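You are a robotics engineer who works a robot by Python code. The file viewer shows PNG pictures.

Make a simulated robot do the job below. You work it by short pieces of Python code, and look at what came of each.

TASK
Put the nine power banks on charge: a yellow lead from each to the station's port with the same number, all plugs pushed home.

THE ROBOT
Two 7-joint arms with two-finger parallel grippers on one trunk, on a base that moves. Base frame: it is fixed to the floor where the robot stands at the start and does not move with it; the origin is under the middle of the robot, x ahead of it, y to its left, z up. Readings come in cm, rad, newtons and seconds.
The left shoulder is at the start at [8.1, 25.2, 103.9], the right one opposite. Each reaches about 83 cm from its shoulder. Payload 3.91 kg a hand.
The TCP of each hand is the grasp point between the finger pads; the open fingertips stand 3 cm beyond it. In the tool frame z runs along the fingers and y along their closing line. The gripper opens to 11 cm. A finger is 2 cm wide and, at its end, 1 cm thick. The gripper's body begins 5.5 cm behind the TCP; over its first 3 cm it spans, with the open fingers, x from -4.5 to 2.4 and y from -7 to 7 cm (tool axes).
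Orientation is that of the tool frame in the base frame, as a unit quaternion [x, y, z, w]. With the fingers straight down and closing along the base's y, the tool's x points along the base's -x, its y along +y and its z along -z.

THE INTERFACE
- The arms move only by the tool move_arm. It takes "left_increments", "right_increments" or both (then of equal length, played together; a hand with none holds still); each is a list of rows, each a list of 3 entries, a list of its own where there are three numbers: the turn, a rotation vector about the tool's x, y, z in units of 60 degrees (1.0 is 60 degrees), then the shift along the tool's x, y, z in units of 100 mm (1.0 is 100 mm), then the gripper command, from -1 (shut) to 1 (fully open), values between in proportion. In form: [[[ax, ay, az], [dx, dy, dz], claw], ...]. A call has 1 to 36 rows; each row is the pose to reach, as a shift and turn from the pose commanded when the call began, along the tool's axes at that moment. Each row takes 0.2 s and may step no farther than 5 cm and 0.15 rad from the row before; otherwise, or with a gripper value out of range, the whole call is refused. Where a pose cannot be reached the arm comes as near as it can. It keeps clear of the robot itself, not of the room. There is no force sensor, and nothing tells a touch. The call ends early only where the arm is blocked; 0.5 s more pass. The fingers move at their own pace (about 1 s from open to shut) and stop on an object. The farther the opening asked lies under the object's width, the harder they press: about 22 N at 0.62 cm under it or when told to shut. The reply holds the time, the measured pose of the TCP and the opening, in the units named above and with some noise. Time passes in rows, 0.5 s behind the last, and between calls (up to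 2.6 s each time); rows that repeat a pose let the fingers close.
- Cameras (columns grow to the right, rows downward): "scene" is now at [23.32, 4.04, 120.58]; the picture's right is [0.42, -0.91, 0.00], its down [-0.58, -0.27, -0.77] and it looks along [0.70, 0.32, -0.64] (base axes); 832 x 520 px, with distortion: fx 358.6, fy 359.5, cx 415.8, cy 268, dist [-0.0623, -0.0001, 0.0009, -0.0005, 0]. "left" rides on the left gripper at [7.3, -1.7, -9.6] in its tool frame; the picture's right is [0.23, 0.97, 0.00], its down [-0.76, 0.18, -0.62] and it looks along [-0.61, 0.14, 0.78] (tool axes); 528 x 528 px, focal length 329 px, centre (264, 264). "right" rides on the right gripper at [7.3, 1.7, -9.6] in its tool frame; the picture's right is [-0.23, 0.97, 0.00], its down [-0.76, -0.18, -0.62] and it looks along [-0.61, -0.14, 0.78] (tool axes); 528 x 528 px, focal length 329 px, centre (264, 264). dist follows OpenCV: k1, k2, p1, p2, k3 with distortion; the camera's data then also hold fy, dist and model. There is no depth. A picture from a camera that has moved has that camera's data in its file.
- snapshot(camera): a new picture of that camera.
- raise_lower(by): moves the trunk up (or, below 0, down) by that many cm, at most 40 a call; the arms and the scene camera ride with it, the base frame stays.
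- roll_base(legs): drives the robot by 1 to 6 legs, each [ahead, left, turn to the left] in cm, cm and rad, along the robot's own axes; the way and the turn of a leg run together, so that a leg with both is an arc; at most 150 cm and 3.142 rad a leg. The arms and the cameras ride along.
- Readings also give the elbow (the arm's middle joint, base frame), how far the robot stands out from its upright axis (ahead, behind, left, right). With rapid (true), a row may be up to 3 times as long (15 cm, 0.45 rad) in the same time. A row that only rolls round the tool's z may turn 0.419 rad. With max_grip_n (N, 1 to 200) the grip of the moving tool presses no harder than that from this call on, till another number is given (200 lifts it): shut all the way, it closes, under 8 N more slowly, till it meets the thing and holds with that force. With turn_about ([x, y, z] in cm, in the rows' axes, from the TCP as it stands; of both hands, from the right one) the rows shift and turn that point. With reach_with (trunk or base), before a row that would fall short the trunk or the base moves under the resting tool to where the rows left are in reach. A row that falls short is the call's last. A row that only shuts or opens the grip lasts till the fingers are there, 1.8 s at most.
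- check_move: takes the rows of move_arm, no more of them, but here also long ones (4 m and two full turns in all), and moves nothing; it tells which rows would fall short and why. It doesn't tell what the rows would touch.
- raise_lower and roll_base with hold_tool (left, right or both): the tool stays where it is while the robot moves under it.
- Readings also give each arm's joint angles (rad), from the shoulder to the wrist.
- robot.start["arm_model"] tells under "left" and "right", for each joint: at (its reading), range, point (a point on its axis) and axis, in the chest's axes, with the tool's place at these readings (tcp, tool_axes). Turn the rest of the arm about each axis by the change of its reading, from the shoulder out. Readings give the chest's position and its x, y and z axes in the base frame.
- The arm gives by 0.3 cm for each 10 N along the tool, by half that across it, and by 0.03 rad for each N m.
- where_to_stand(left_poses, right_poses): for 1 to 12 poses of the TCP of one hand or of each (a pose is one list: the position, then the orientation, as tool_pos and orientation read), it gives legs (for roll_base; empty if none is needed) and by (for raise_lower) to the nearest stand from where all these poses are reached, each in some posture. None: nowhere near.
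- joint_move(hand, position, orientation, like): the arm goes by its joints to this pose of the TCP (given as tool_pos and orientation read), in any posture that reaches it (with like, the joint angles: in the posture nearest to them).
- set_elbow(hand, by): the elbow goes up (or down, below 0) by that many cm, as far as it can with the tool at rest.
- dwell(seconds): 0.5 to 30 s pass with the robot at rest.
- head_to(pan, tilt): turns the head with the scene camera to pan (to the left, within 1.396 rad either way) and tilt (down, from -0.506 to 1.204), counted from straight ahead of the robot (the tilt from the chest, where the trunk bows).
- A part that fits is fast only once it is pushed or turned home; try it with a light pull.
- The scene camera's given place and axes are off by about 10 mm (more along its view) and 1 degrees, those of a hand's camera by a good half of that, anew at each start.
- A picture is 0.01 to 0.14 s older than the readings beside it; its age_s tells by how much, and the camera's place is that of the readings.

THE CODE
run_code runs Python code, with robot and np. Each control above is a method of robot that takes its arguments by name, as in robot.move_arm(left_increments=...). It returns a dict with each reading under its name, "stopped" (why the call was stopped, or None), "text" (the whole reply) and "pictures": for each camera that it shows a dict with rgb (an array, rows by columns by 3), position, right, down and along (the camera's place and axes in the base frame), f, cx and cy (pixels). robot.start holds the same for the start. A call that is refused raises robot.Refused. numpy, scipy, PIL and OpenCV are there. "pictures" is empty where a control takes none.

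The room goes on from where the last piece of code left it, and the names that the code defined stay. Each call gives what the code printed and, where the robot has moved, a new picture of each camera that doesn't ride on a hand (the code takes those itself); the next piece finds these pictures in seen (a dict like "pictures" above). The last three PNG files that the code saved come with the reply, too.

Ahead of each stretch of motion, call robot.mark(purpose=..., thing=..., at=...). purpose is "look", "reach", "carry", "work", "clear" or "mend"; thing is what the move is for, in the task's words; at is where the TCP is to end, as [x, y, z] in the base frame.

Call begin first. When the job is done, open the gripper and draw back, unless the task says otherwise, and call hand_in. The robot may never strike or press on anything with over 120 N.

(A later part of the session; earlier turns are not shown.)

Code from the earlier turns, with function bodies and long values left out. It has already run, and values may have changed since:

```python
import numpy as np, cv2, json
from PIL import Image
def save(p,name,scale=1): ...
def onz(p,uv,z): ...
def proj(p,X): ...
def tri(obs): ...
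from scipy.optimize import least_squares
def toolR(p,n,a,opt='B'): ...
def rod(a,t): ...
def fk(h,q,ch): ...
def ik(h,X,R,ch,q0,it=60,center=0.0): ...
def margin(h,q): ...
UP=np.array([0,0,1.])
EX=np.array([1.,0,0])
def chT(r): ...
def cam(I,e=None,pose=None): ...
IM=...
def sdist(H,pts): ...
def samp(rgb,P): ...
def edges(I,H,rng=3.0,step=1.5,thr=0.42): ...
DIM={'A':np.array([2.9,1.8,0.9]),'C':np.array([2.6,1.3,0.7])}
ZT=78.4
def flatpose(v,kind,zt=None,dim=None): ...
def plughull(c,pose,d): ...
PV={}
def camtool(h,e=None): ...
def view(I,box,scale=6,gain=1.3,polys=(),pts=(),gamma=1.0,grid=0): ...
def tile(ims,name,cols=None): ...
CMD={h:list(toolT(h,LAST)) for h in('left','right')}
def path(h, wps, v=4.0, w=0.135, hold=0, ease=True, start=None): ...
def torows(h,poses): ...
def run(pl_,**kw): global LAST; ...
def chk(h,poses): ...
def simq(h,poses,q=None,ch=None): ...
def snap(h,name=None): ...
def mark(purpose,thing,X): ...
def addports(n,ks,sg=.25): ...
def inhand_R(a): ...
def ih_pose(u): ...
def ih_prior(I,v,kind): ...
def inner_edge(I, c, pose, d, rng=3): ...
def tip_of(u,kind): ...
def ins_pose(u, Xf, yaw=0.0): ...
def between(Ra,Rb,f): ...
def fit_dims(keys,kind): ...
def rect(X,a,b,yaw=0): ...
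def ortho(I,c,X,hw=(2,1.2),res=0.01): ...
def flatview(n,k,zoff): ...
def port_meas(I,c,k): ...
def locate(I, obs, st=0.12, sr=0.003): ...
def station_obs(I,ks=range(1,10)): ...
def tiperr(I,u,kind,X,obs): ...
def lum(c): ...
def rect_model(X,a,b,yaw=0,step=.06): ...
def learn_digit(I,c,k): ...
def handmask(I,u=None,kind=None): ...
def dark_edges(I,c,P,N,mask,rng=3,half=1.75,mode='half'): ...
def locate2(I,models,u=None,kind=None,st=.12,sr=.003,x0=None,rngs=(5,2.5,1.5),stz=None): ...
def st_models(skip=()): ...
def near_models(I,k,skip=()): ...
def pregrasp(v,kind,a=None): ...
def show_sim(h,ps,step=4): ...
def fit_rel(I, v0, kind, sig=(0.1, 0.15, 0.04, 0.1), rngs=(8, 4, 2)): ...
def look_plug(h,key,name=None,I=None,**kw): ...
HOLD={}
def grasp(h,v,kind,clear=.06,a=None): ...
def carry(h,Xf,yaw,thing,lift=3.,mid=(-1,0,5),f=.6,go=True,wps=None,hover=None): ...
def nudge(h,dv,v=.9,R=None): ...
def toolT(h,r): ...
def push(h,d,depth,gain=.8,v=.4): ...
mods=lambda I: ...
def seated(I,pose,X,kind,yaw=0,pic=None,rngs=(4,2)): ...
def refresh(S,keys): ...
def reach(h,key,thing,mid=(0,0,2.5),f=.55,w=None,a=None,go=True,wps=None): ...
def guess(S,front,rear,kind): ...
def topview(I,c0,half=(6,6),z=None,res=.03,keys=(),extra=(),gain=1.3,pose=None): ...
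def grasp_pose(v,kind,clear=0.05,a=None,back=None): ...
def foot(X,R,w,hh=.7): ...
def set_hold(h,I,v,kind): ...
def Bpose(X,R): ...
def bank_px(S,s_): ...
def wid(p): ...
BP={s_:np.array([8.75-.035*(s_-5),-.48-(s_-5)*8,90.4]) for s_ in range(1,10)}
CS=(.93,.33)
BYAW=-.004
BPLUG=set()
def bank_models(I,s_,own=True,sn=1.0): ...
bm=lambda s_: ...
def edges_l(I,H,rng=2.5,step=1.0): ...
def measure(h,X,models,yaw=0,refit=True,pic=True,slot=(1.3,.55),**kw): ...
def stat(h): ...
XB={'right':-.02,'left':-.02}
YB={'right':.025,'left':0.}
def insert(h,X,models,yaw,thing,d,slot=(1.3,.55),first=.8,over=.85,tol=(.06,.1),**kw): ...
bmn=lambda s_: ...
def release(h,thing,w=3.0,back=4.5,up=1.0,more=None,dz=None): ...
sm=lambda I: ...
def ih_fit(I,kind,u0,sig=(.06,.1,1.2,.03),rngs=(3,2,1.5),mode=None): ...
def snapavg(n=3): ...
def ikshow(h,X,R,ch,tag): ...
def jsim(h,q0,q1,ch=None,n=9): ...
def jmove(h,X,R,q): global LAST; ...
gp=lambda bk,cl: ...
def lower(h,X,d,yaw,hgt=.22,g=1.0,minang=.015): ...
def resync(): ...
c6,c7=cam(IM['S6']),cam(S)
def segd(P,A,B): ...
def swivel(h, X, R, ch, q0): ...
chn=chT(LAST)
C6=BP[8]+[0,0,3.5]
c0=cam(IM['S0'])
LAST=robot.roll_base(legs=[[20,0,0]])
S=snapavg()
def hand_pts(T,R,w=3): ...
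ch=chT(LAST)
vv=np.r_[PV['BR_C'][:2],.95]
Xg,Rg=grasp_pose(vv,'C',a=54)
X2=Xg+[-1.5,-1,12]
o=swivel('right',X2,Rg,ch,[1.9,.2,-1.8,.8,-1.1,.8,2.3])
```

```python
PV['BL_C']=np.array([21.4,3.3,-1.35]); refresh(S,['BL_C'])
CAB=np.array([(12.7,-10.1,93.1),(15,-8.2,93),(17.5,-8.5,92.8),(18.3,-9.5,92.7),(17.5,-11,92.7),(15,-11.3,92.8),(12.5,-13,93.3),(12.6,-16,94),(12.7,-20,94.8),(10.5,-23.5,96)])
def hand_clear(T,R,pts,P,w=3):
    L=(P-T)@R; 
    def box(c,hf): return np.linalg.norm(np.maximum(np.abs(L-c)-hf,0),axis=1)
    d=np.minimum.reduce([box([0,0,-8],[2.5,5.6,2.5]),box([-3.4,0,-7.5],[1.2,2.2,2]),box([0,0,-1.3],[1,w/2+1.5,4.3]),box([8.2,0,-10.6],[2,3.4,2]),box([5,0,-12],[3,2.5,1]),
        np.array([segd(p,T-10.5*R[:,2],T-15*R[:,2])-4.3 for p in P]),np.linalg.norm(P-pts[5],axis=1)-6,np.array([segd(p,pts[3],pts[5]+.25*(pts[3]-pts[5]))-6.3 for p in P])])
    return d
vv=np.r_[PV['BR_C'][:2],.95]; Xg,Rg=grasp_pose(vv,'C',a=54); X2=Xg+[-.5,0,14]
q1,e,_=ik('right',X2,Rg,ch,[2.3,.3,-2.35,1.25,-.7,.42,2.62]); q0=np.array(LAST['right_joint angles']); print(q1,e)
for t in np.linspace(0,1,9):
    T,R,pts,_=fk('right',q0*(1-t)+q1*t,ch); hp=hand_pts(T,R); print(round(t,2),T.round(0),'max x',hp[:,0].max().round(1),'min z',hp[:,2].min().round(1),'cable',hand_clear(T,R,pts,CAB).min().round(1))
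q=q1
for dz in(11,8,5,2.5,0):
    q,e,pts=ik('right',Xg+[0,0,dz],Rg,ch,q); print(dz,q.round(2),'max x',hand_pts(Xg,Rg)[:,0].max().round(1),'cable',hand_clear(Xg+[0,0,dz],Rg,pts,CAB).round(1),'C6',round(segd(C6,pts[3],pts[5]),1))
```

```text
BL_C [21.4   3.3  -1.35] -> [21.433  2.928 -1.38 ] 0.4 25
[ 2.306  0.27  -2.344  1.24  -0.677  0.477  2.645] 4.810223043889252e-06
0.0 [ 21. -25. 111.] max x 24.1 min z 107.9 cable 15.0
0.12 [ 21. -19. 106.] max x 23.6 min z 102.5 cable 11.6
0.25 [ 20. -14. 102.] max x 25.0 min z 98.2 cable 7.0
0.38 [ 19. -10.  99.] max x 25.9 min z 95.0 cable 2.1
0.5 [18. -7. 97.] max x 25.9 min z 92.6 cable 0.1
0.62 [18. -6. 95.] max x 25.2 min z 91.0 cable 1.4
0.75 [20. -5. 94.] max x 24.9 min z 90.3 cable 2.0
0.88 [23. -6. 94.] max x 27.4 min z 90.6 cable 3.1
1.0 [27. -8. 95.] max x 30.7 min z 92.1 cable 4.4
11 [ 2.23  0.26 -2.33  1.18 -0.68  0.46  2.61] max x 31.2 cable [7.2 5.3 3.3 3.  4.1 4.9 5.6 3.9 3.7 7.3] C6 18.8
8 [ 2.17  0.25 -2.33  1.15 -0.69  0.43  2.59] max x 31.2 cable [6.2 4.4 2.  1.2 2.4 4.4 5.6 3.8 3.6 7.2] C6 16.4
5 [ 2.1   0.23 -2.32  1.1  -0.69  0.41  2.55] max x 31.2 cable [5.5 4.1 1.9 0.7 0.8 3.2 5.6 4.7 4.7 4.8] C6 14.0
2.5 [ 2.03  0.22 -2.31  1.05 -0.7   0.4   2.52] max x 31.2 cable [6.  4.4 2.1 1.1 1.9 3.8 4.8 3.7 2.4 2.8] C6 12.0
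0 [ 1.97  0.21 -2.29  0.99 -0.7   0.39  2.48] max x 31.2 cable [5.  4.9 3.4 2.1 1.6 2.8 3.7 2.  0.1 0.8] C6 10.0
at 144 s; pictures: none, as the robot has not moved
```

```python
X2=Xg+[-.3,0,17]; q1,e,_=ik('right',X2,Rg,ch,[2.33,.3,-2.25,1.25,-.8,.5,2.7]); print(q1,e)
print([round(hand_clear(*fk('right',q0*(1-t)+q1*t,ch)[:3],CAB).min(),1) for t in np.linspace(0,1,12)])
mark('reach','rear yellow lead for number 4, small plug',Xg)
jmove('right',X2,Rg,q1)
def clr(h='right'):
    T,R,pts,_=fk(h,LAST[h+'_joint angles'],chT(LAST)); print('  C6',round(segd(C6,pts[3],pts[5]),1),'el',pts[3].round(0),'cable',hand_clear(T,R,pts,CAB).min().round(1),'max x',hand_pts(T,R)[:,0].max().round(1))
ps=path('right',[(Xg+[0,0,7],Rg,2.8)],v=3); print(chk('right',ps)); run({'right':ps}); clr()
I=snap('right'); save(I.rgb[:380],'c1.png',1.2)
```

```text
[ 2.324  0.303 -2.262  1.241 -0.778  0.556  2.719] 2.9961805292232667e-06
[np.float64(15.0), np.float64(12.6), np.float64(10.8), np.float64(7.5), np.float64(4.1), np.float64(2.3), np.float64(1.1), np.float64(1.4), np.float64(2.3), np.float64(3.6), np.float64(5.6), np.float64(6.5)]
R t 147.0 [27.17 -7.52 98.07] lag [ 0.03 -0.01 -0.07] w 2.77 q [ 2.3  0.3 -2.3  1.2 -0.8  0.6  2.7] elz 124
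every row is in reach
R t 148.4 [27.47 -7.53 88.06] lag [ 0.04 -0.02 -0.08] w 2.77 q [ 2.1  0.3 -2.3  1.1 -0.8  0.4  2.6] elz 118
  C6 15.3 el [ -1. -32. 118.] cable 0.8 max x 31.3
at 148 s; pictures: scene, c1.png
```

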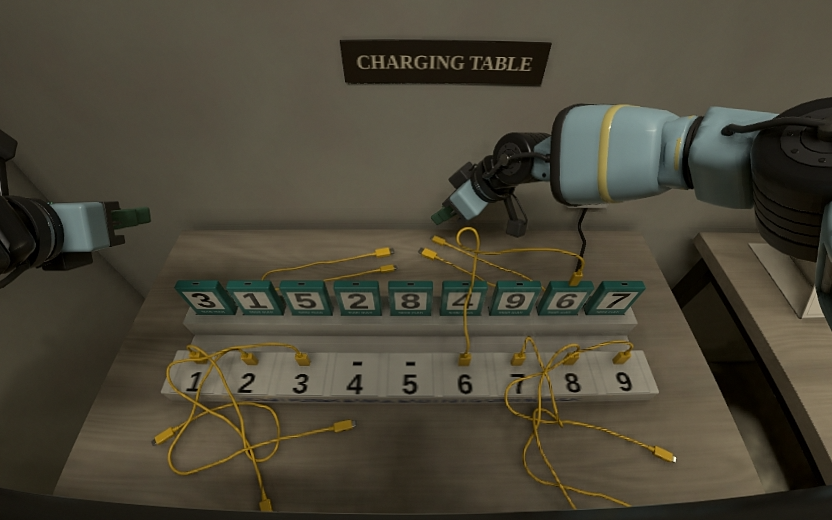

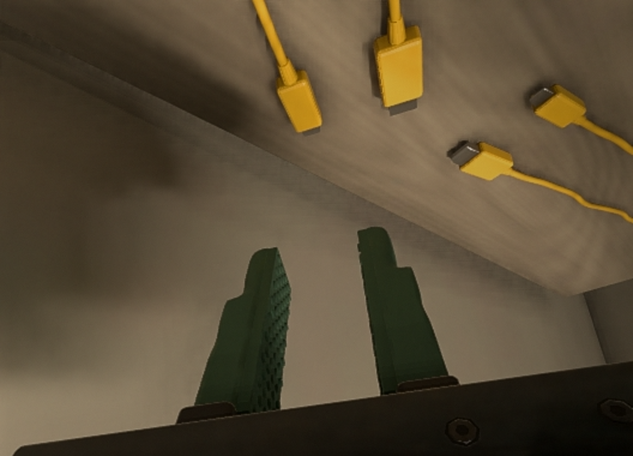

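```python
for k in('BR_C','BR_A','BL_A','BL_C'):
    v,E,e=fit_rel(I,PV[k],k[-1],sig=(.2,.2,.06,.08)); print(k,PV[k],v,round(e,2),len(E)); PV[k]=v[:3]
def gp_yaw(v,kind,az,a,clear=.06):
    # grasp with the hand turned to az about the grip centre
    p=np.array([np.cos(v[2]),np.sin(v[2])]); p2=np.array([np.cos(az),np.sin(az)]); c=v[:2]-1.65*p; v2=np.r_[c+1.65*p2,az,v[3] if len(v)>3 else 0]
    return grasp_pose(v2,kind,clear+v2[3],a)+(v2,)
Xg,Rg,_=gp_yaw(PV['BR_C'],'C',.97,54); run({'right':path('right',[(Xg+[0,0,2.5],Rg,2.8)],v=2.5)}); clr()
I,v=look_plug('right','BR_C')
```

```text
BR_C [29.137 -5.134  1.01 ] [29.033 -5.096  1.049  0.037] 0.3 130
BR_A [25.552 -2.872  1.035] [25.456 -3.011  1.034  0.066] 0.53 135
BL_A [25.675  3.807 -1.296] [25.543  3.776 -1.358 -0.035] 0.2 80
BL_C [21.433  2.928 -1.38 ] [21.456  2.816 -1.354 -0.012] 0.15 83
R t 149.6 [27.53 -7.38 83.56] lag [ 0.04  0.2  -0.09] w 2.77 q [ 2.   0.3 -2.2  1.  -0.8  0.4  2.6] elz 114
  C6 11.6 el [ -1. -32. 114.] cable 1.3 max x 31.4
BR_C prior [29.033 -5.096  1.049] hand [29.1   -4.965  1.033 -0.029] med 0.31 84
at 150 s; pictures: scene, c1.png
```

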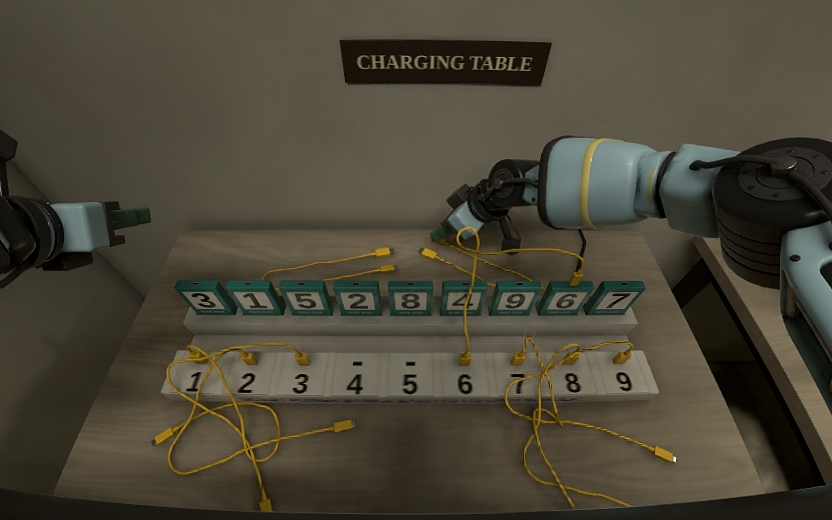

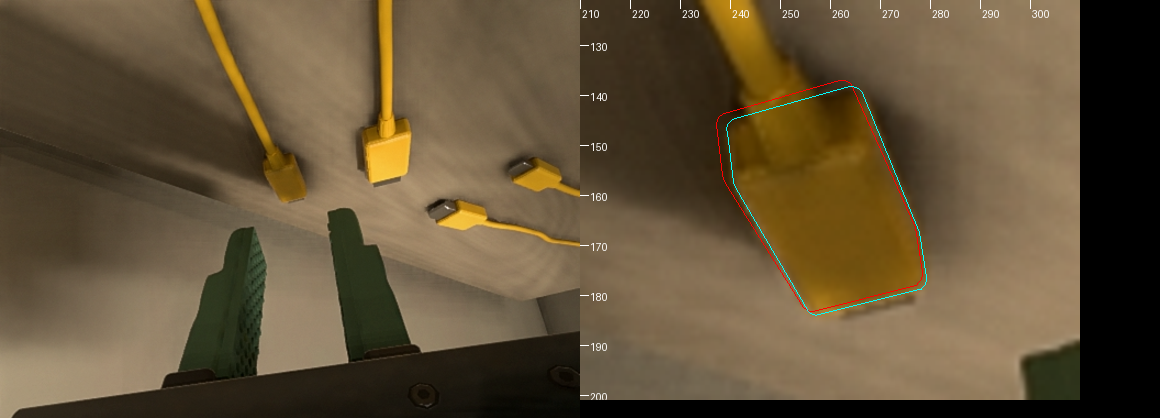

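```python
Xg,Rg,v2=gp_yaw(v,'C',.97,54)
ps=path('right',[(Xg+[0,0,.9],Rg,None),(Xg,Rg,None)],v=1.8); run({'right':ps+[(Xg,Rg,0.)]}); clr()
I=snap('right'); set_hold('right',I,v2,'C'); u,E,e=ih_fit(I,'C',HOLD['right']['u'],sig=(.1,.12,.7,.03)); print(u,e,len(E))
tile([view(I,(200,150,340,270),4,2,gamma=.8,polys=[(plughull(camtool('right'),ih_pose(HOLD['right']['u']),DIM['C']),'cyan')])],'c1.png')
wf=lambda X0,R0_,Xh,Rh:[(X0+[0,-.5,5],R0_,None),(X0+[-1.5,-3,15],between(R0_,Rh,.05),None),(np.array([19,-9,101.]),between(R0_,Rh,.45),None),(np.array([9.5,-7.8,100.]),between(R0_,Rh,.88),None)]
ps=carry('right',BP[6],BYAW,'',wps=wf,go=False)
o=simq('right',ps)
for p_,(q,e,pts) in list(zip(ps,o))[::3]: print((p_[0]+p_[1]@tip_of(HOLD['right']['u'],'C')).round(1),q.round(1),'cable',hand_clear(p_[0],p_[1],pts,CAB,1.2).min().round(1),'maxx',hand_pts(p_[0],p_[1],1.2)[:,0].max().round(1))
```

```text
R t 150.9 [27.49 -7.39 81.22] lag [-0.05  0.04  0.1 ] w 1.19 q [ 1.9  0.2 -2.2  1.  -0.8  0.4  2.5] elz 112
  C6 9.7 el [ -1. -31. 112.] cable -0.0 max x 31.4
in hand [ 3.105 -2.612 53.953  0.   ] lateral -0.05
[ 3.082 -2.53  54.604  0.018] 0.17501156390010997 26
rows 25 max err 0.0 min margin 0.21 max dq 0.15 end q [ 2.17  0.38 -2.07  2.3  -2.61  1.58  2.11] el [ -2. -36. 120.] wr [ -9.  -8. 106.] | every row is in reach
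[29.5 -4.6 79.7] [ 2.   0.3 -2.1  1.  -0.9  0.5  2.6] cable 1.0 maxx 31.4
[28.9 -6.5 89.4] [ 2.2  0.4 -2.1  1.2 -1.   0.6  2.7] cable 3.0 maxx 30.9
[26.4 -7.6 94.9] [ 2.2  0.5 -1.9  1.4 -1.4  0.8  2.7] cable 5.6 maxx 28.4
[23.5 -7.4 96.6] [ 2.   0.5 -1.6  1.5 -1.8  1.2  2.6] cable 4.8 maxx 25.2
[20.6 -7.4 97.1] [ 2.   0.5 -1.5  1.7 -2.   1.4  2.5] cable 4.6 maxx 22.1
[17.7 -7.4 96.8] [ 2.   0.5 -1.6  1.9 -2.1  1.4  2.3] cable 4.2 maxx 19.2
[14.6 -7.4 96.5] [ 2.1  0.5 -1.7  2.  -2.2  1.5  2.2] cable 4.0 maxx 15.8
[11.5 -7.7 95.9] [ 2.2  0.4 -1.9  2.2 -2.4  1.5  2.1] cable 4.4 maxx 12.1
[ 9.1 -8.5 91.8] [ 2.2  0.4 -2.1  2.3 -2.6  1.6  2.1] cable 3.6 maxx 9.3
at 151 s; pictures: scene, c1.png
```

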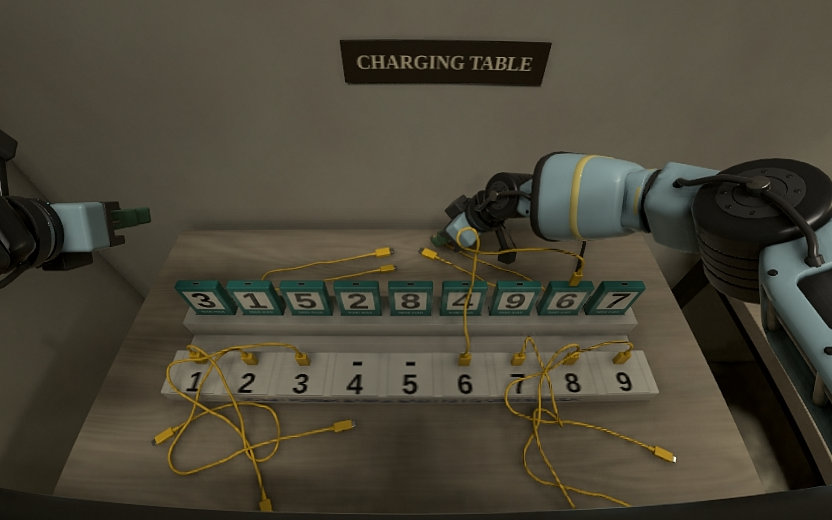

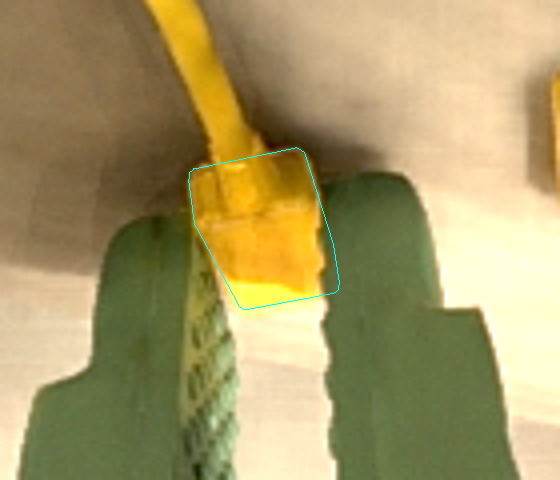

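```python
HOLD['right']['u']=(HOLD['right']['u']+u)/2*[1,1,1,0]
mark('carry','small plug of lead 4 to power bank 4',ins_pose(HOLD['right']['u'],BP[6],BYAW)[0]); run({'right':ps})
d=measure('right',BP[6],bm(6),BYAW,slot=CS,st=.2,rngs=(7,2.5,1.5))
```

```text
R t 156.5 [ 6.21 -8.54 95.32] lag [-0.06 -0.07  0.01] w 1.19 q [ 2.4  0.2 -2.3  2.3 -2.5  1.4  2.4] elz 128
  TIP-PORT [-0.225 -0.085  1.651] axis [-0.027  0.002] yaw 0.003 | du [-0.02  0.05  1.19  0.  ] e0.38 n49 | corr [-0.15 -0.03  0.12] 0.1 [48, 30, 48]
at 157 s; pictures: scene, c1.png
```

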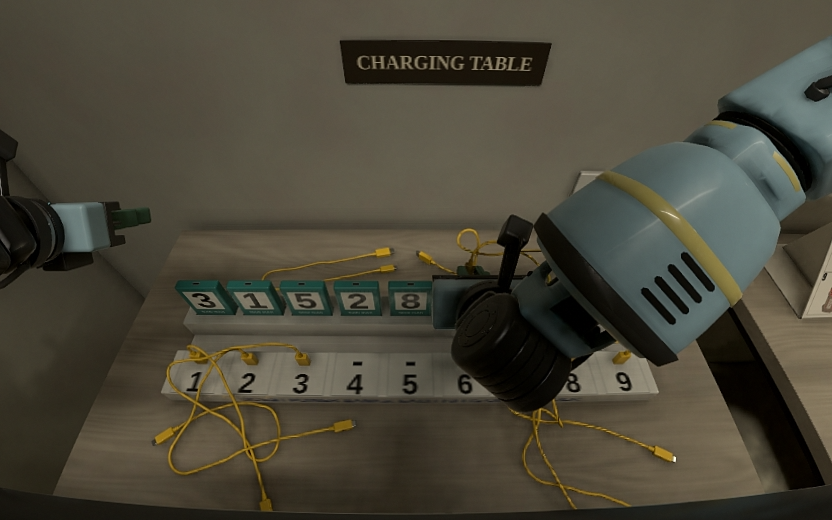

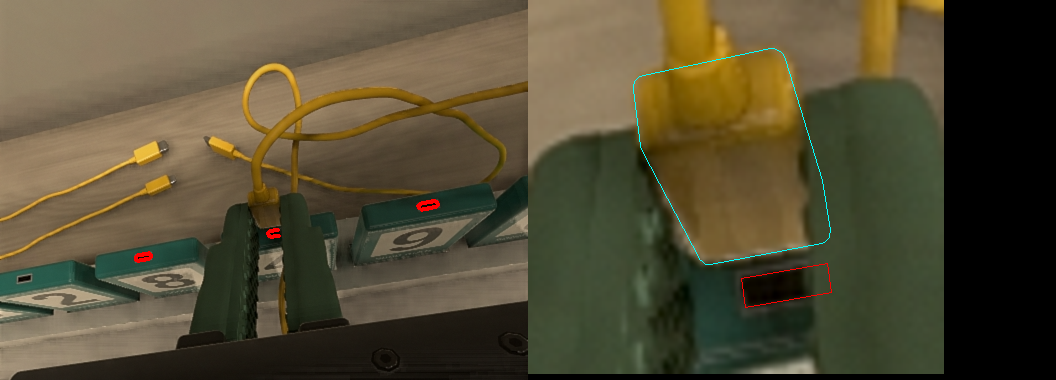

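```python
def refine_bp(h,s_):
    H=HOLD[h]; I=H['Il']; mask=handmask(I,H['u'],'C'); ms=bank_models(I,s_,own=False,sn=.35)
    pose,x_,res,cnt=locate2(I,ms,H['u'],'C',x0=H['x']) if ms else (H['pose'],0,0,0); c=cam(I,pose=pose)
    P,q,n=dark_edges(I,c,*rect_model(BP[s_],*CS,BYAW,.04),mask,3,mode='peak')
    s=least_squares(lambda x:np.r_[((proj(c,P+[x[0],x[1],0])-q)*n).sum(1),x/.2],np.zeros(2),loss='soft_l1',f_scale=.3); print('own socket',len(P),s.x,np.abs(s.fun).mean().round(2))
    if len(P)>=8: BP[s_]=BP[s_]+[s.x[0],s.x[1],0]
    H['pose']=pose; return pose[0]+pose[1]@tip_of(H['u'],'C')-BP[s_]
def insertC(h,s_,thing,d,models=None,first=.75,over=.85,tol=(.05,.07)):
    H=HOLD[h]; X=BP[s_]; models=models or bmn(s_); b=np.array([XB[h],YB[h],0]); kw=dict(slot=CS,st=.2)
    if d[2]>.4: lower(h,X,d,BYAW,g=.5); d=measure(h,X,models,BYAW,refit='show',**kw); tile([Image.open('c1.png')],'c2.png')
    for _ in range(2):
        e=d-b
        if abs(e[0])<=tol[0] and abs(e[1])<=tol[1]: break
        nudge(h,[-.7*e[0],-.6*e[1],0]); d=measure(h,X,models,BYAW,refit='show',**kw)
    e=d-b
    if abs(e[0])>tol[0]+.02 or abs(e[1])>tol[1]+.02: print('NOT ALIGNED'); return False
    mark('work',thing,ins_pose(H['u'],X,BYAW)[0])
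    push(h,e,first,gain=.6); d=measure(h,X,models,BYAW,refit='show',**kw)
    if d[2]>-.13: print('NOT ENTERED'); return False
    nudge(h,[0,0,-(.62+over-first)],v=.4); d=measure(h,X,models,BYAW,refit='show',**kw); lag=H['pose'][0][2]-CMD[h][0][2]; print('lag',round(lag,2))
    if d[2]>-.5 or lag<.72: print('CHECK DEPTH'); return False
    nudge(h,[0,0,lag+.03],v=.6); d2=measure(h,X,models,BYAW,refit='show',**kw)
    ok=d2[2]<d[2]+.07; print('HOME' if ok else 'CAME BACK',d[2].round(3),d2[2].round(3)); return ok
d=refine_bp('right',6); print(d)
ok=insertC('right',6,'small plug of lead 4 into power bank 4',d)
```

```text
own socket 26 [-0.005 -0.001] 0.13
[-0.225 -0.084  1.655]
R t 157.8 [ 6.49 -8.46 93.88] lag [ 0.01 -0.08 -0.01] w 1.19 q [ 2.3  0.2 -2.3  2.3 -2.6  1.4  2.4] elz 126
  TIP-PORT [ 0.063 -0.002  0.236] axis [-0.027 -0.003] yaw 0.001 | du [-0.    0.06  1.81  0.  ] e0.26 n59 | corr [-0.14 -0.    0.15] 0.09 [48, 48]
R t 158.3 [ 6.47 -8.32 93.87] lag [ 0.05  0.04 -0.01] w 1.18 q [ 2.3  0.2 -2.3  2.3 -2.6  1.4  2.4] elz 126
  TIP-PORT [-0.029  0.114  0.23 ] axis [-0.026 -0.001] yaw 0.002 | du [0.   0.06 1.81 0.01] e0.23 n54 | corr [-0.22 -0.03  0.15] 0.08 [48, 48]
R t 158.7 [ 6.45 -8.44 93.81] lag [ 0.02 -0.02 -0.08] w 1.18 q [ 2.3  0.2 -2.3  2.3 -2.6  1.4  2.4] elz 126
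  TIP-PORT [-0.042  0.017  0.217] axis [-0.026 -0.002] yaw 0.002 | du [-0.    0.06  1.73  0.01] e0.24 n50 | corr [-0.21 -0.01  0.21] 0.09 [48, 48]
R t 160.0 [ 6.43 -8.49 93.23] lag [-0.01 -0.08  0.31] w 1.18 q [ 2.3  0.2 -2.3  2.3 -2.6  1.5  2.4] elz 125
  TIP-PORT [-0.01   0.009 -0.364] axis [-0.013 -0.004] yaw -0.002 | du [-0.01  0.03  0.94 -0.  ] e0.29 n51 | corr [-0.21  0.05  0.17] 0.09 [48, 48]
R t 161.0 [ 6.37 -8.42 92.86] lag [-0.07 -0.01  0.66] w 1.18 q [ 2.3  0.2 -2.3  2.3 -2.6  1.5  2.4] elz 124
  TIP-PORT [ 0.066  0.014 -0.685] axis [-0.002 -0.003] yaw -0.002 | du [-0.    0.06  1.97 -0.  ] e0.22 n74 | corr [-0.11 -0.02  0.19] 0.11 [48, 48]
lag 0.85
R t 161.9 [ 6.44 -8.46 92.94] lag [ 0.   -0.05 -0.13] w 1.18 q [ 2.3  0.2 -2.3  2.3 -2.6  1.4  2.4] elz 125
  TIP-PORT [ 0.002  0.007 -0.688] axis [-0.028 -0.004] yaw 0.001 | du [-0.01  0.06  1.76 -0.  ] e0.26 n70 | corr [-0.16  0.02  0.17] 0.12 [48, 48]
HOME -0.685 -0.688
at 162 s; pictures: scene, c2.png, c1.png
```

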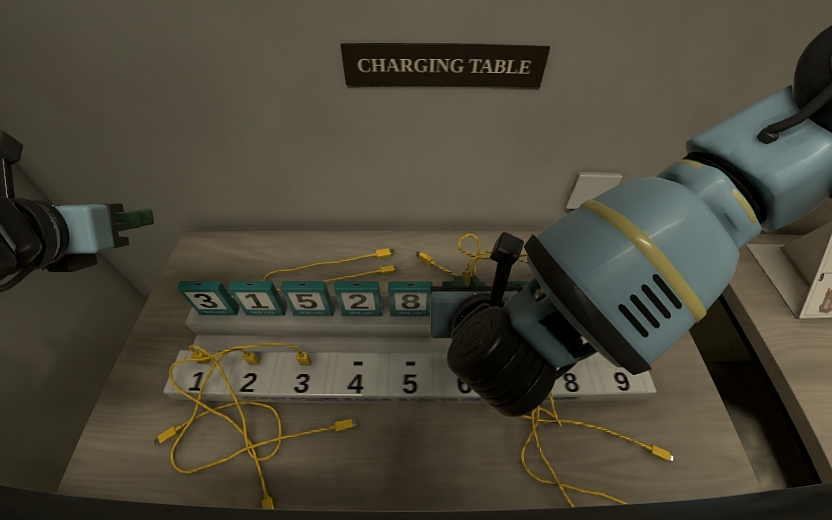

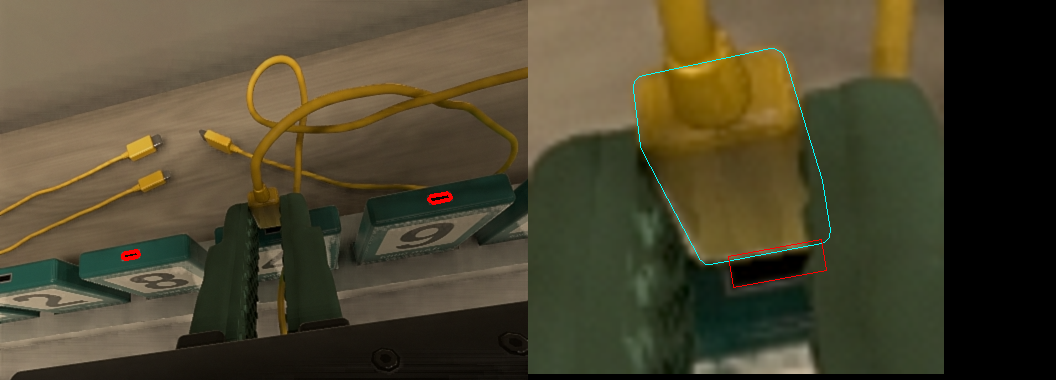

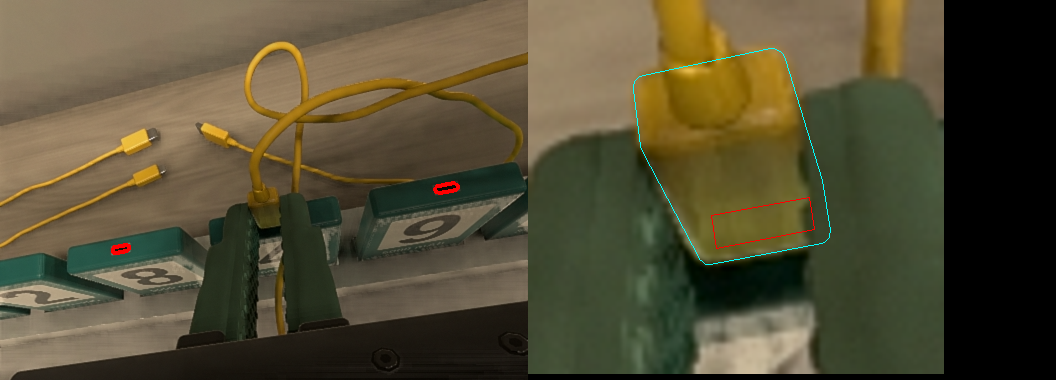

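```python
Ipre=HOLD['right']['Il']; ppre=HOLD['right']['pose']
release('right','small plug in power bank 4',w=2.8,back=4,up=1.5); BPLUG.add(6)
I=snap('right'); pose,x_,res,cnt=locate2(I,bank_models(I,6,own=False,sn=.35),st=.2); x_,im=seated(I,pose,BP[6],'C',BYAW); print(x_)
S=snapavg(); IM['S9']=S
tile([view(I,(0,0,528,330),1.2,1.3),im],'c1.png')
tile([view(Ipre,(180,105,260,165),7,1.5,grid=10),view(S,(400,235,460,280),9.3,1.5,grid=10)],'c2.png')
```

```text
R t 163.5 [ 3.21 -8.37 97.05] lag [0.   0.02 0.12] w 2.77 q [ 2.4  0.2 -2.2  2.4 -2.5  1.5  2.4] elz 128
[0.005 0.024 0.161]
at 164 s; pictures: scene, c1.png, c2.png
```

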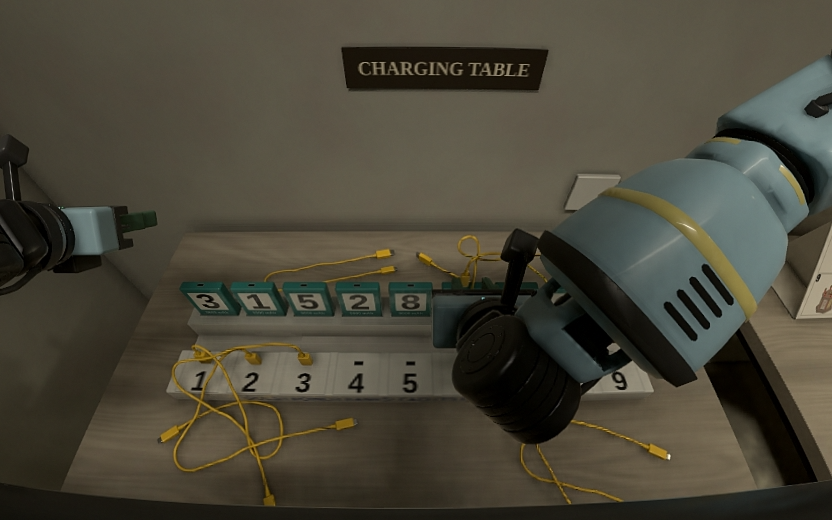

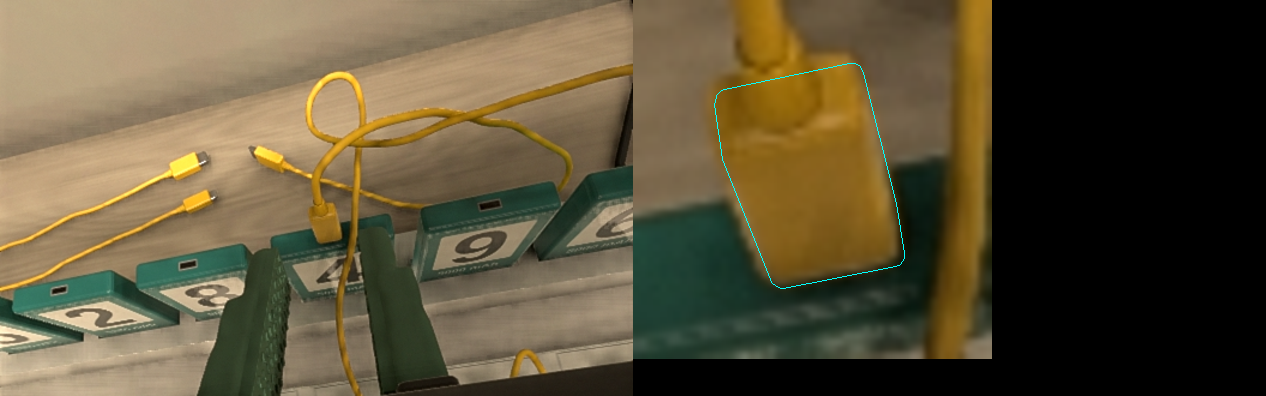

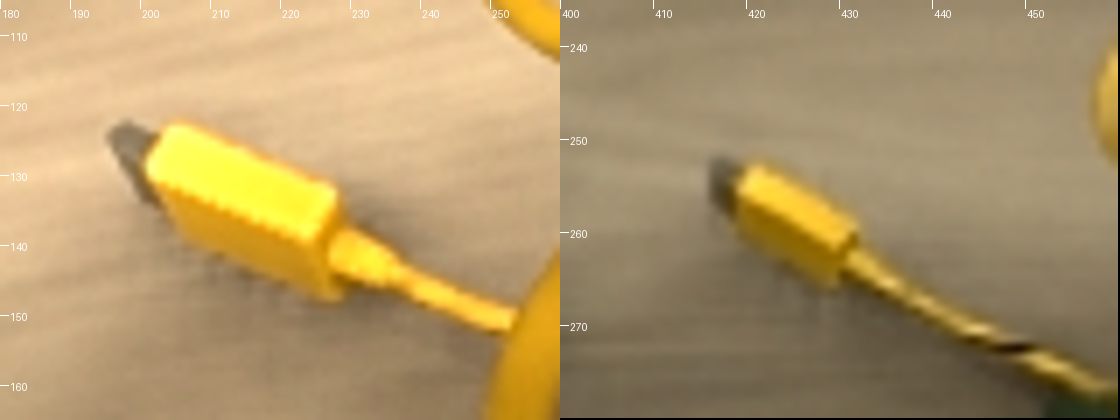

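```python
def rollpose(v,kind):
    d=DIM[kind]; R=rod(UP,v[2])@rod(EX,v[3]); hz=abs(np.sin(v[3]))*d[1]/2+abs(np.cos(v[3]))*d[2]/2
    return np.array([v[0],v[1],ZT+hz]),R
def fit_roll(Is,cs,v,kind,rngs=(6,3,2),sr=.2):
    v=np.array(v,float); v0=v.copy(); d=DIM[kind]
    for rg in rngs:
        Es=[edges(I,plughull(c,rollpose(v,kind),d),rg,1.0) for I,c in zip(Is,cs)]
        f=lambda x: np.concatenate([sdist(plughull(c,rollpose(x,kind),d),E) for c,E in zip(cs,Es)]+[(x-v0)[:3]*.1,[(x[3]-v0[3])/sr]])
        s=least_squares(f,v,loss='soft_l1',f_scale=.5); v=s.x
    return v,np.sqrt(np.mean(s.fun**2))
cs=[cam(Ipre,pose=ppre),cam(S)]
X,_=tri([(cs[0],(204,126.5)),(cs[1],(420.5,254.5))]); print(X)
vr,e=fit_roll([Ipre,S],cs,[X[0],X[1],1.0,np.pi/2],'A'); print(vr,e,'before',PV['BR_A'])
print('arch4',tri([(cam(I,pose=pose),(345,93)),(cs[0],(390,83))])[0])
tile([view(Ipre,(180,105,260,165),5,1.5,polys=[(plughull(cs[0],rollpose(vr,'A'),DIM['A']),'red')])],'c1.png')
```

```text
[24.155 -2.338 79.638]
[24.228 -2.21   0.915  1.583] 0.5085952235502644 before [25.456 -3.011  1.034]
arch4 [  7.21  -11.881  99.83 ]
at 164 s; pictures: c1.png
```

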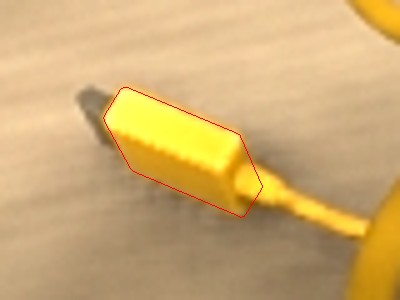

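```python
AZ=1.2; pA=np.array([np.cos(vr[2]),np.sin(vr[2]),0]); rt=np.cross(pA,UP)
vf=np.r_[vr[:2]+1.2*rt[:2],vr[2],0.]
Xg,Rg,_=gp_yaw(vf,'A',AZ,60); X0,R0_=CMD['right']; print(Xg)
ps=path('right',[(np.array([8,-7,103.]),between(R0_,Rg,.15),4.4),(np.array([18,-5,104.]),between(R0_,Rg,.6),4.4),(Xg+[0,0,18],Rg,4.4)]); show_sim('right',ps)
CAB2=np.vstack([CAB,[(9,-8.5,95),(9.5,-9,97.5),(11,-11,98.5),(12.5,-14,97),(14,-17,93)]])
for p_,(q,e,pts) in list(zip(ps,simq('right',ps)))[::3]: print(p_[0].round(1),q.round(1),'cable',hand_clear(p_[0],p_[1],pts,CAB2,4.4).min().round(1),'maxx',hand_pts(p_[0],p_[1],4.4)[:,0].max().round(1))
```

```text
[23.741 -5.362 81.237]
rows 19 max err 0.0 min margin 0.15 max dq 0.13 end q [ 1.93  0.38 -1.51  1.23 -1.43  1.1   2.74] el [ -2. -35. 115.] wr [ 20. -14. 116.] | every row is in reach
[ 4.  -8.2 98.1] [ 2.2  0.3 -2.1  2.4 -2.5  1.6  2.2] cable 2.6 maxx 7.1
[  9.   -6.8 103.2] [ 2.2  0.4 -1.8  2.1 -2.2  1.5  2.2] cable 2.1 maxx 12.7
[ 13.1  -5.7 103.7] [ 2.2  0.4 -1.7  1.9 -2.   1.5  2.3] cable 3.3 maxx 17.3
[ 16.8  -5.1 104. ] [ 2.1  0.4 -1.6  1.7 -1.8  1.4  2.4] cable 5.9 maxx 21.1
[ 19.8  -5.  103.5] [ 2.   0.4 -1.5  1.5 -1.7  1.4  2.5] cable 7.1 maxx 24.0
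[ 22.4  -5.1 101.3] [ 1.9  0.4 -1.4  1.3 -1.6  1.2  2.6] cable 6.6 maxx 26.9
[23.7 -5.4 99.2] [ 1.9  0.4 -1.5  1.2 -1.4  1.1  2.7] cable 6.1 maxx 28.7
at 164 s; pictures: scene
```

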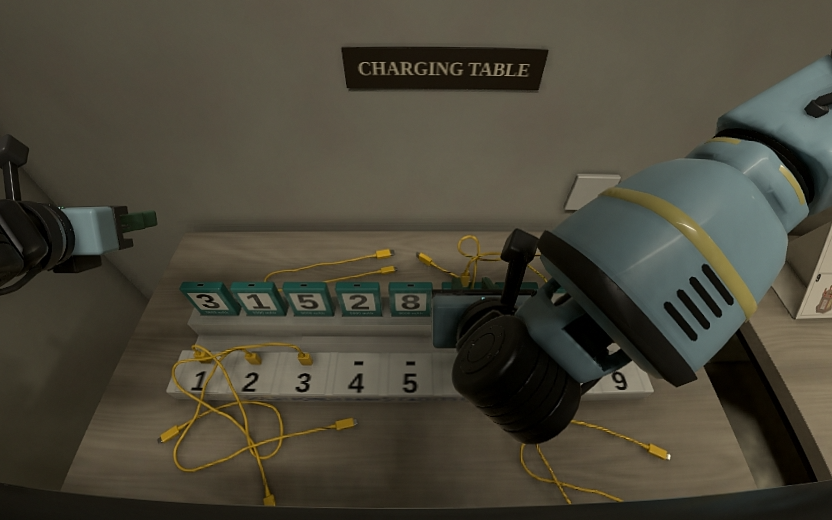

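```python
ps=path('right',[(np.array([5.5,-7,103.]),between(R0_,Rg,.12),4.4),(np.array([17,-5,104.5]),between(R0_,Rg,.6),4.4),(Xg+[0,0,18],Rg,4.4)])
mark('reach','rear yellow lead for number 4, large plug',Xg); run({'right':ps}); clr()
S=snapavg(); IM['S10']=S; cS=cam(S); cI=cam(I,pose=pose); Irel=I
tile([view(S,(400,200,620,330),4,1.5,grid=20),view(I,(220,40,528,230),2.8,1.4,grid=20)],'c1.png')
```

```text
R t 167.6 [23.83 -5.4  99.06] lag [ 0.09 -0.04 -0.18] w 4.38 q [ 2.   0.4 -1.6  1.2 -1.4  1.1  2.7] elz 117
  C6 22.2 el [ -2. -35. 116.] cable 6.9 max x 28.8
at 168 s; pictures: scene, c1.png
```

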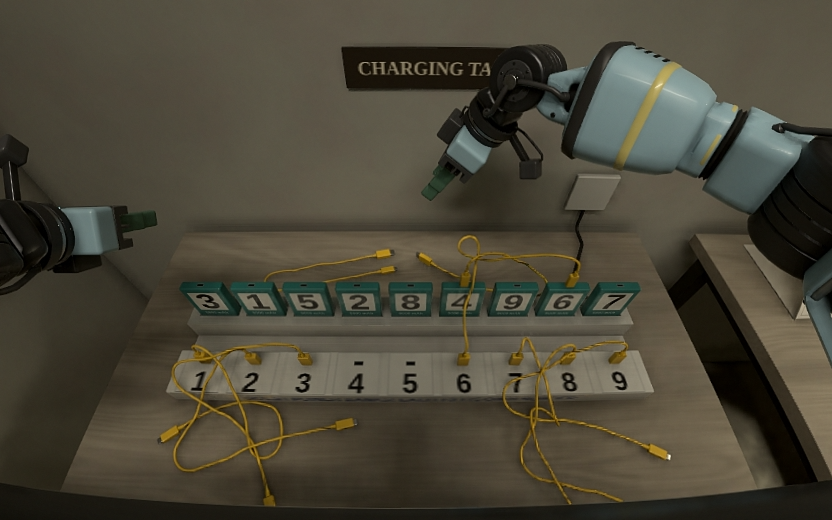

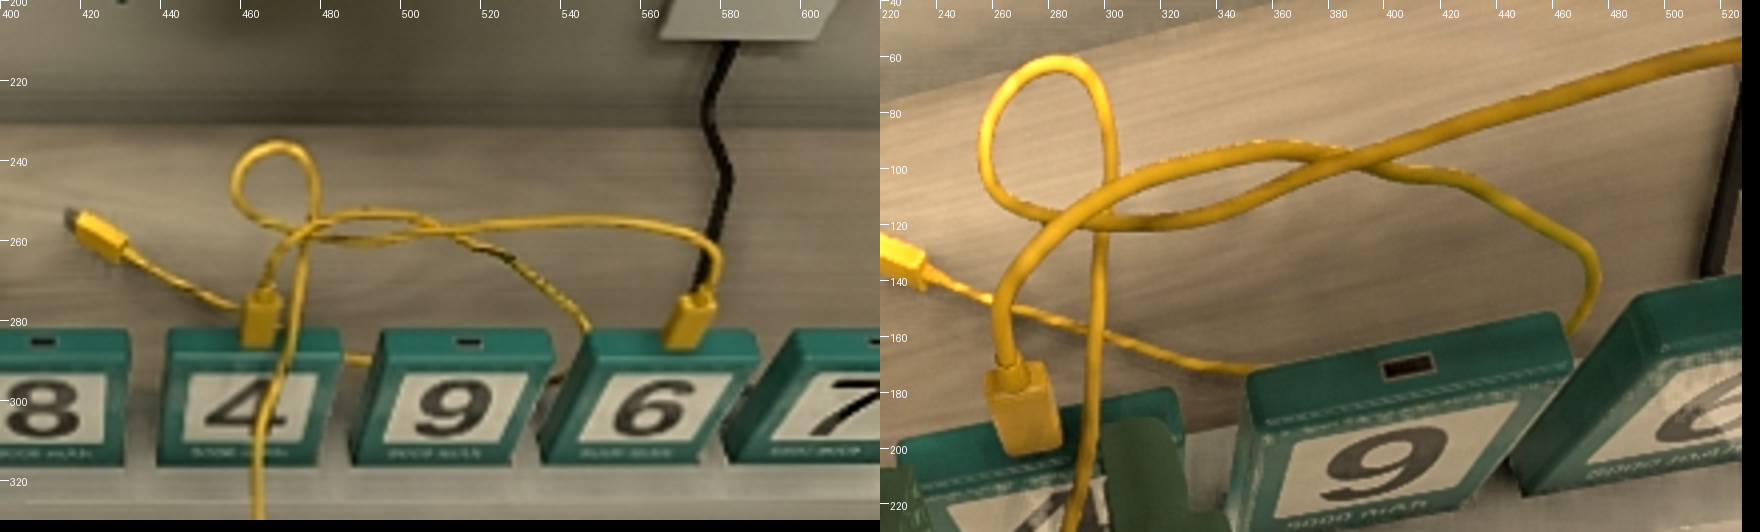

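```python
def curve3(ca,A,cb,B):
    B=np.array(B,float); t=np.linspace(0,len(B)-1,200); Bd=np.c_[np.interp(t,range(len(B)),B[:,0]),np.interp(t,range(len(B)),B[:,1])]; out=[]
    for a in A:
        c=[tri([(ca,a),(cb,b)]) for b in Bd]; er=[np.abs(x[1]).sum()+(1e3 if not 77.5<x[0][2]<103 else 0) for x in c]; out.append(c[int(np.argmin(er))][0])
    return np.array(out)
C4c=curve3(cI,[(265,142),(285,118),(310,103),(335,96),(360,93),(385,97),(410,102),(440,111),(470,128),(474,145)],cS,[(466,272),(469,262),(477,256),(490,253),(503,254),(515,259),(527,264),(540,274),(547,282)]); print(C4c.round(1))
C6c=curve3(cI,[(299,160),(301,110),(295,70),(280,62),(259,85),(265,111),(290,119),(330,118),(370,102),(430,83),(500,62)],cS,[(470,295),(475,270),(478,250),(475,239),(469,236),(460,243),(460,252),(470,258),(490,260),(520,257),(550,255),(572,258)]); print(C6c.round(1))
CAB3=np.vstack([C4c,CAB]); ch=chT(LAST)
for az,a in((1.2,60),(1.3,60),(1.4,60)):
    Xg,Rg,_=gp_yaw(vf,'A',az,a); q,e,_=ik('right',Xg+[0,0,10],Rg,ch,[2.15,.3,-2.15,1.1,-.8,.6,2.5]); print(az,a)
    for dz in(12,8,4,0):
        q,e,pts=ik('right',Xg+[0,0,dz],Rg,ch,q); cl=hand_clear(Xg+[0,0,dz],Rg,pts,CAB3,4.4); print('  ',dz,q.round(1),cl[:10].min().round(1),cl[10:].min().round(1),'C6',round(segd(C6,pts[3],pts[5]),1),'el',pts[3].round(0),hand_pts(Xg,Rg,4.4)[:,0].max().round(1))
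```

```text
[[  9.9  -8.7  94.7]
 [ 11.   -9.9  94.7]
 [  9.1 -11.   97.6]
 [ 11.9 -12.6  94.3]
 [ 11.  -13.6  95.2]
 [ 11.  -14.8  94.5]
 [ 10.7 -16.1  94.1]
 [  8.3 -16.1  96.4]
 [  5.3 -15.2  99.6]
 [  2.9 -13.3 103. ]]
[[ 11.6 -10.3  89.7]
 [ 14.7 -11.   90.5]
 [ 28.4 -11.8  79.9]
 [ 18.6 -10.2  90.7]
 [ 17.4  -8.5  90.5]
 [  8.4  -9.2  98.6]
 [ 14.8 -10.2  89.8]
 [ 10.4 -12.1  94.6]
 [ 12.5 -14.7  92.4]
 [ 13.6 -18.5  91.6]
 [ 18.4 -26.3  86. ]]
1.2 60
   12 [ 2.2  0.3 -2.2  1.2 -0.8  0.7  2.5] 5.2 3.6 C6 20.6 el [ -2. -32. 122.] 28.7
   8 [ 2.1  0.3 -2.2  1.2 -0.8  0.6  2.5] 4.9 0.2 C6 17.4 el [ -2. -32. 119.] 28.7
   4 [ 2.   0.2 -2.2  1.1 -0.8  0.6  2.4] 4.8 -0.3 C6 14.2 el [ -1. -31. 116.] 28.7
   0 [ 1.9  0.2 -2.2  1.  -0.8  0.6  2.4] 2.2 -0.7 C6 11.1 el [ -1. -30. 113.] 28.7
1.3 60
   12 [ 2.1  0.3 -2.1  1.1 -0.8  0.8  2.4] 6.6 3.6 C6 20.4 el [ -2. -32. 120.] 29.1
   8 [ 2.1  0.3 -2.1  1.1 -0.8  0.7  2.3] 5.5 0.1 C6 17.2 el [ -1. -32. 118.] 29.1
   4 [ 2.   0.2 -2.1  1.  -0.8  0.7  2.3] 5.0 0.0 C6 14.0 el [ -1. -31. 115.] 29.1
   0 [ 1.9  0.2 -2.1  0.9 -0.8  0.7  2.2] 2.5 0.1 C6 10.9 el [ -2. -30. 112.] 29.1
1.4 60
   12 [ 2.1  0.3 -2.1  1.1 -0.8  0.9  2.2] 7.0 3.5 C6 20.2 el [ -2. -32. 119.] 29.4
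   8 [ 2.   0.2 -2.1  1.  -0.8  0.8  2.2] 5.8 0.1 C6 17.0 el [ -1. -31. 117.] 29.4
   4 [ 1.9  0.2 -2.1  1.  -0.8  0.8  2.1] 5.5 0.0 C6 13.9 el [ -1. -30. 114.] 29.4
   0 [ 1.8  0.2 -2.1  0.9 -0.8  0.8  2.1] 2.7 0.8 C6 10.7 el [ -2. -29. 111.] 29.4
at 168 s; pictures: none, as the robot has not moved
```

```python
LAST=robot.set_elbow(hand='right',by=8); stat('right'); clr()
AZ=1.3; ph=np.array([np.cos(AZ),np.sin(AZ),0]); lf=np.cross(UP,ph); Rg=toolR(ph,UP,60); cc=np.r_[vr[:2],ZT]-1.37*pA
at=lambda lat,hgt,al=-.65: cc+lf*lat+ph*al+[0,0,hgt]-Rg@np.array([1,0,3.])
ps=path('right',[(at(-1.6,12),Rg,4.4),(at(-1.3,6),Rg,4.4),(at(-.9,3.2),Rg,4.4)],v=3); print(chk('right',ps))
run({'right':ps}); clr()
I=snap('right'); v3,e=fit_roll([I],[cam(I)],vr,'A',sr=.05); print(vr,v3,e)
tile([view(I,(0,0,528,380),1.2,1.4,polys=[(plughull(cam(I),rollpose(vr,'A'),DIM['A']),'red')])],'c1.png')
```

```text
R t 169.1 [23.82 -5.4  99.06] lag [ 0.08 -0.03 -0.17] w 4.38 q [ 2.3  0.3 -2.1  1.2 -0.8  0.8  2.5] elz 125
  C6 25.3 el [ -3. -33. 124.] cable 6.9 max x 28.8
every row is in reach
R t 170.9 [24.02 -4.87 84.42] lag [ 0.11 -0.09  0.04] w 4.38 q [ 1.9  0.2 -2.1  1.  -0.9  0.7  2.3] elz 114
  C6 13.3 el [ -1. -30. 114.] cable 0.0 max x 29.2
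[24.228 -2.21   0.915  1.583] [24.452 -2.351  0.9    1.498] 0.4840739797915591
at 171 s; pictures: scene, c1.png
```

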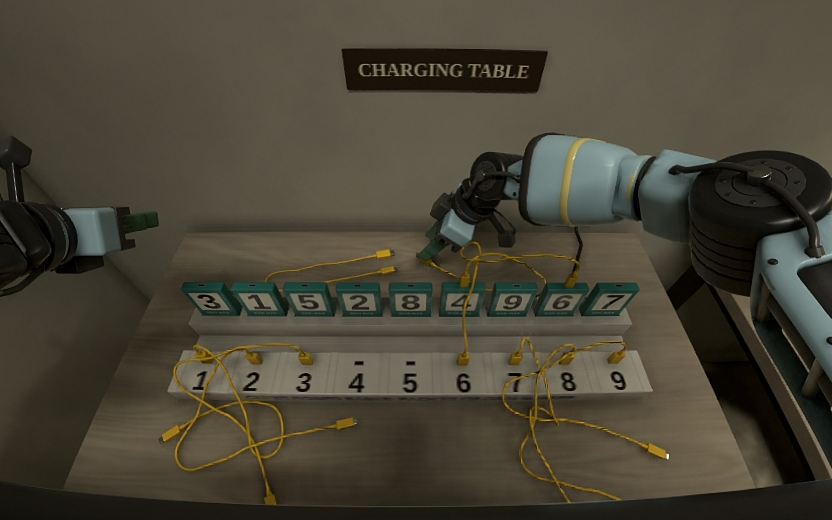

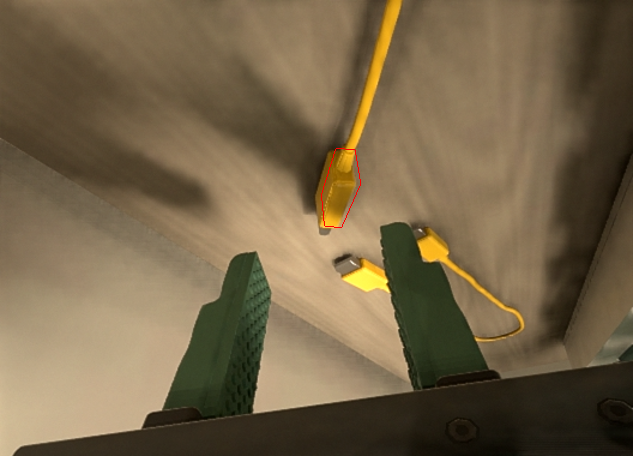

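```python
cc=np.r_[v3[:2],ZT]-1.37*np.array([np.cos(v3[2]),np.sin(v3[2]),0])
mark('mend','large plug of lead 4, tip it flat',at(-2.55,.85))
ps=path('right',[(at(-1.0,1.0),Rg,4.4)],v=1.5); ps+=path('right',[(at(-2.55,.85),Rg,4.4)],v=.55,start=ps[-1],ease=False)
run({'right':ps}); I=snap('right')
vg=np.r_[cc[:2]-1.2*lf[:2]+1.37*ph[:2],1.15]; v,E,e=fit_rel(I,vg,'A',sig=(.4,.5,.3,.05),rngs=(14,8,4,2)); print(vg,v,e,len(E))
tile([view(I,(120,60,440,300),2.5,1.5,polys=[(plughull(cam(I),flatpose(v,'A',ZT+v[3]),DIM['A']),'cyan')])],'c1.png')
```

```text
R t 172.1 [25.77 -5.4  82.01] lag [ 0.06 -0.06 -0.02] w 4.38 q [ 1.8  0.1 -2.   0.8 -0.8  0.8  2.1] elz 111
[25.123 -2.425  1.15 ] [25.207 -2.636  1.148 -0.029] 0.5636367103020182 56
at 172 s; pictures: scene, c1.png
```

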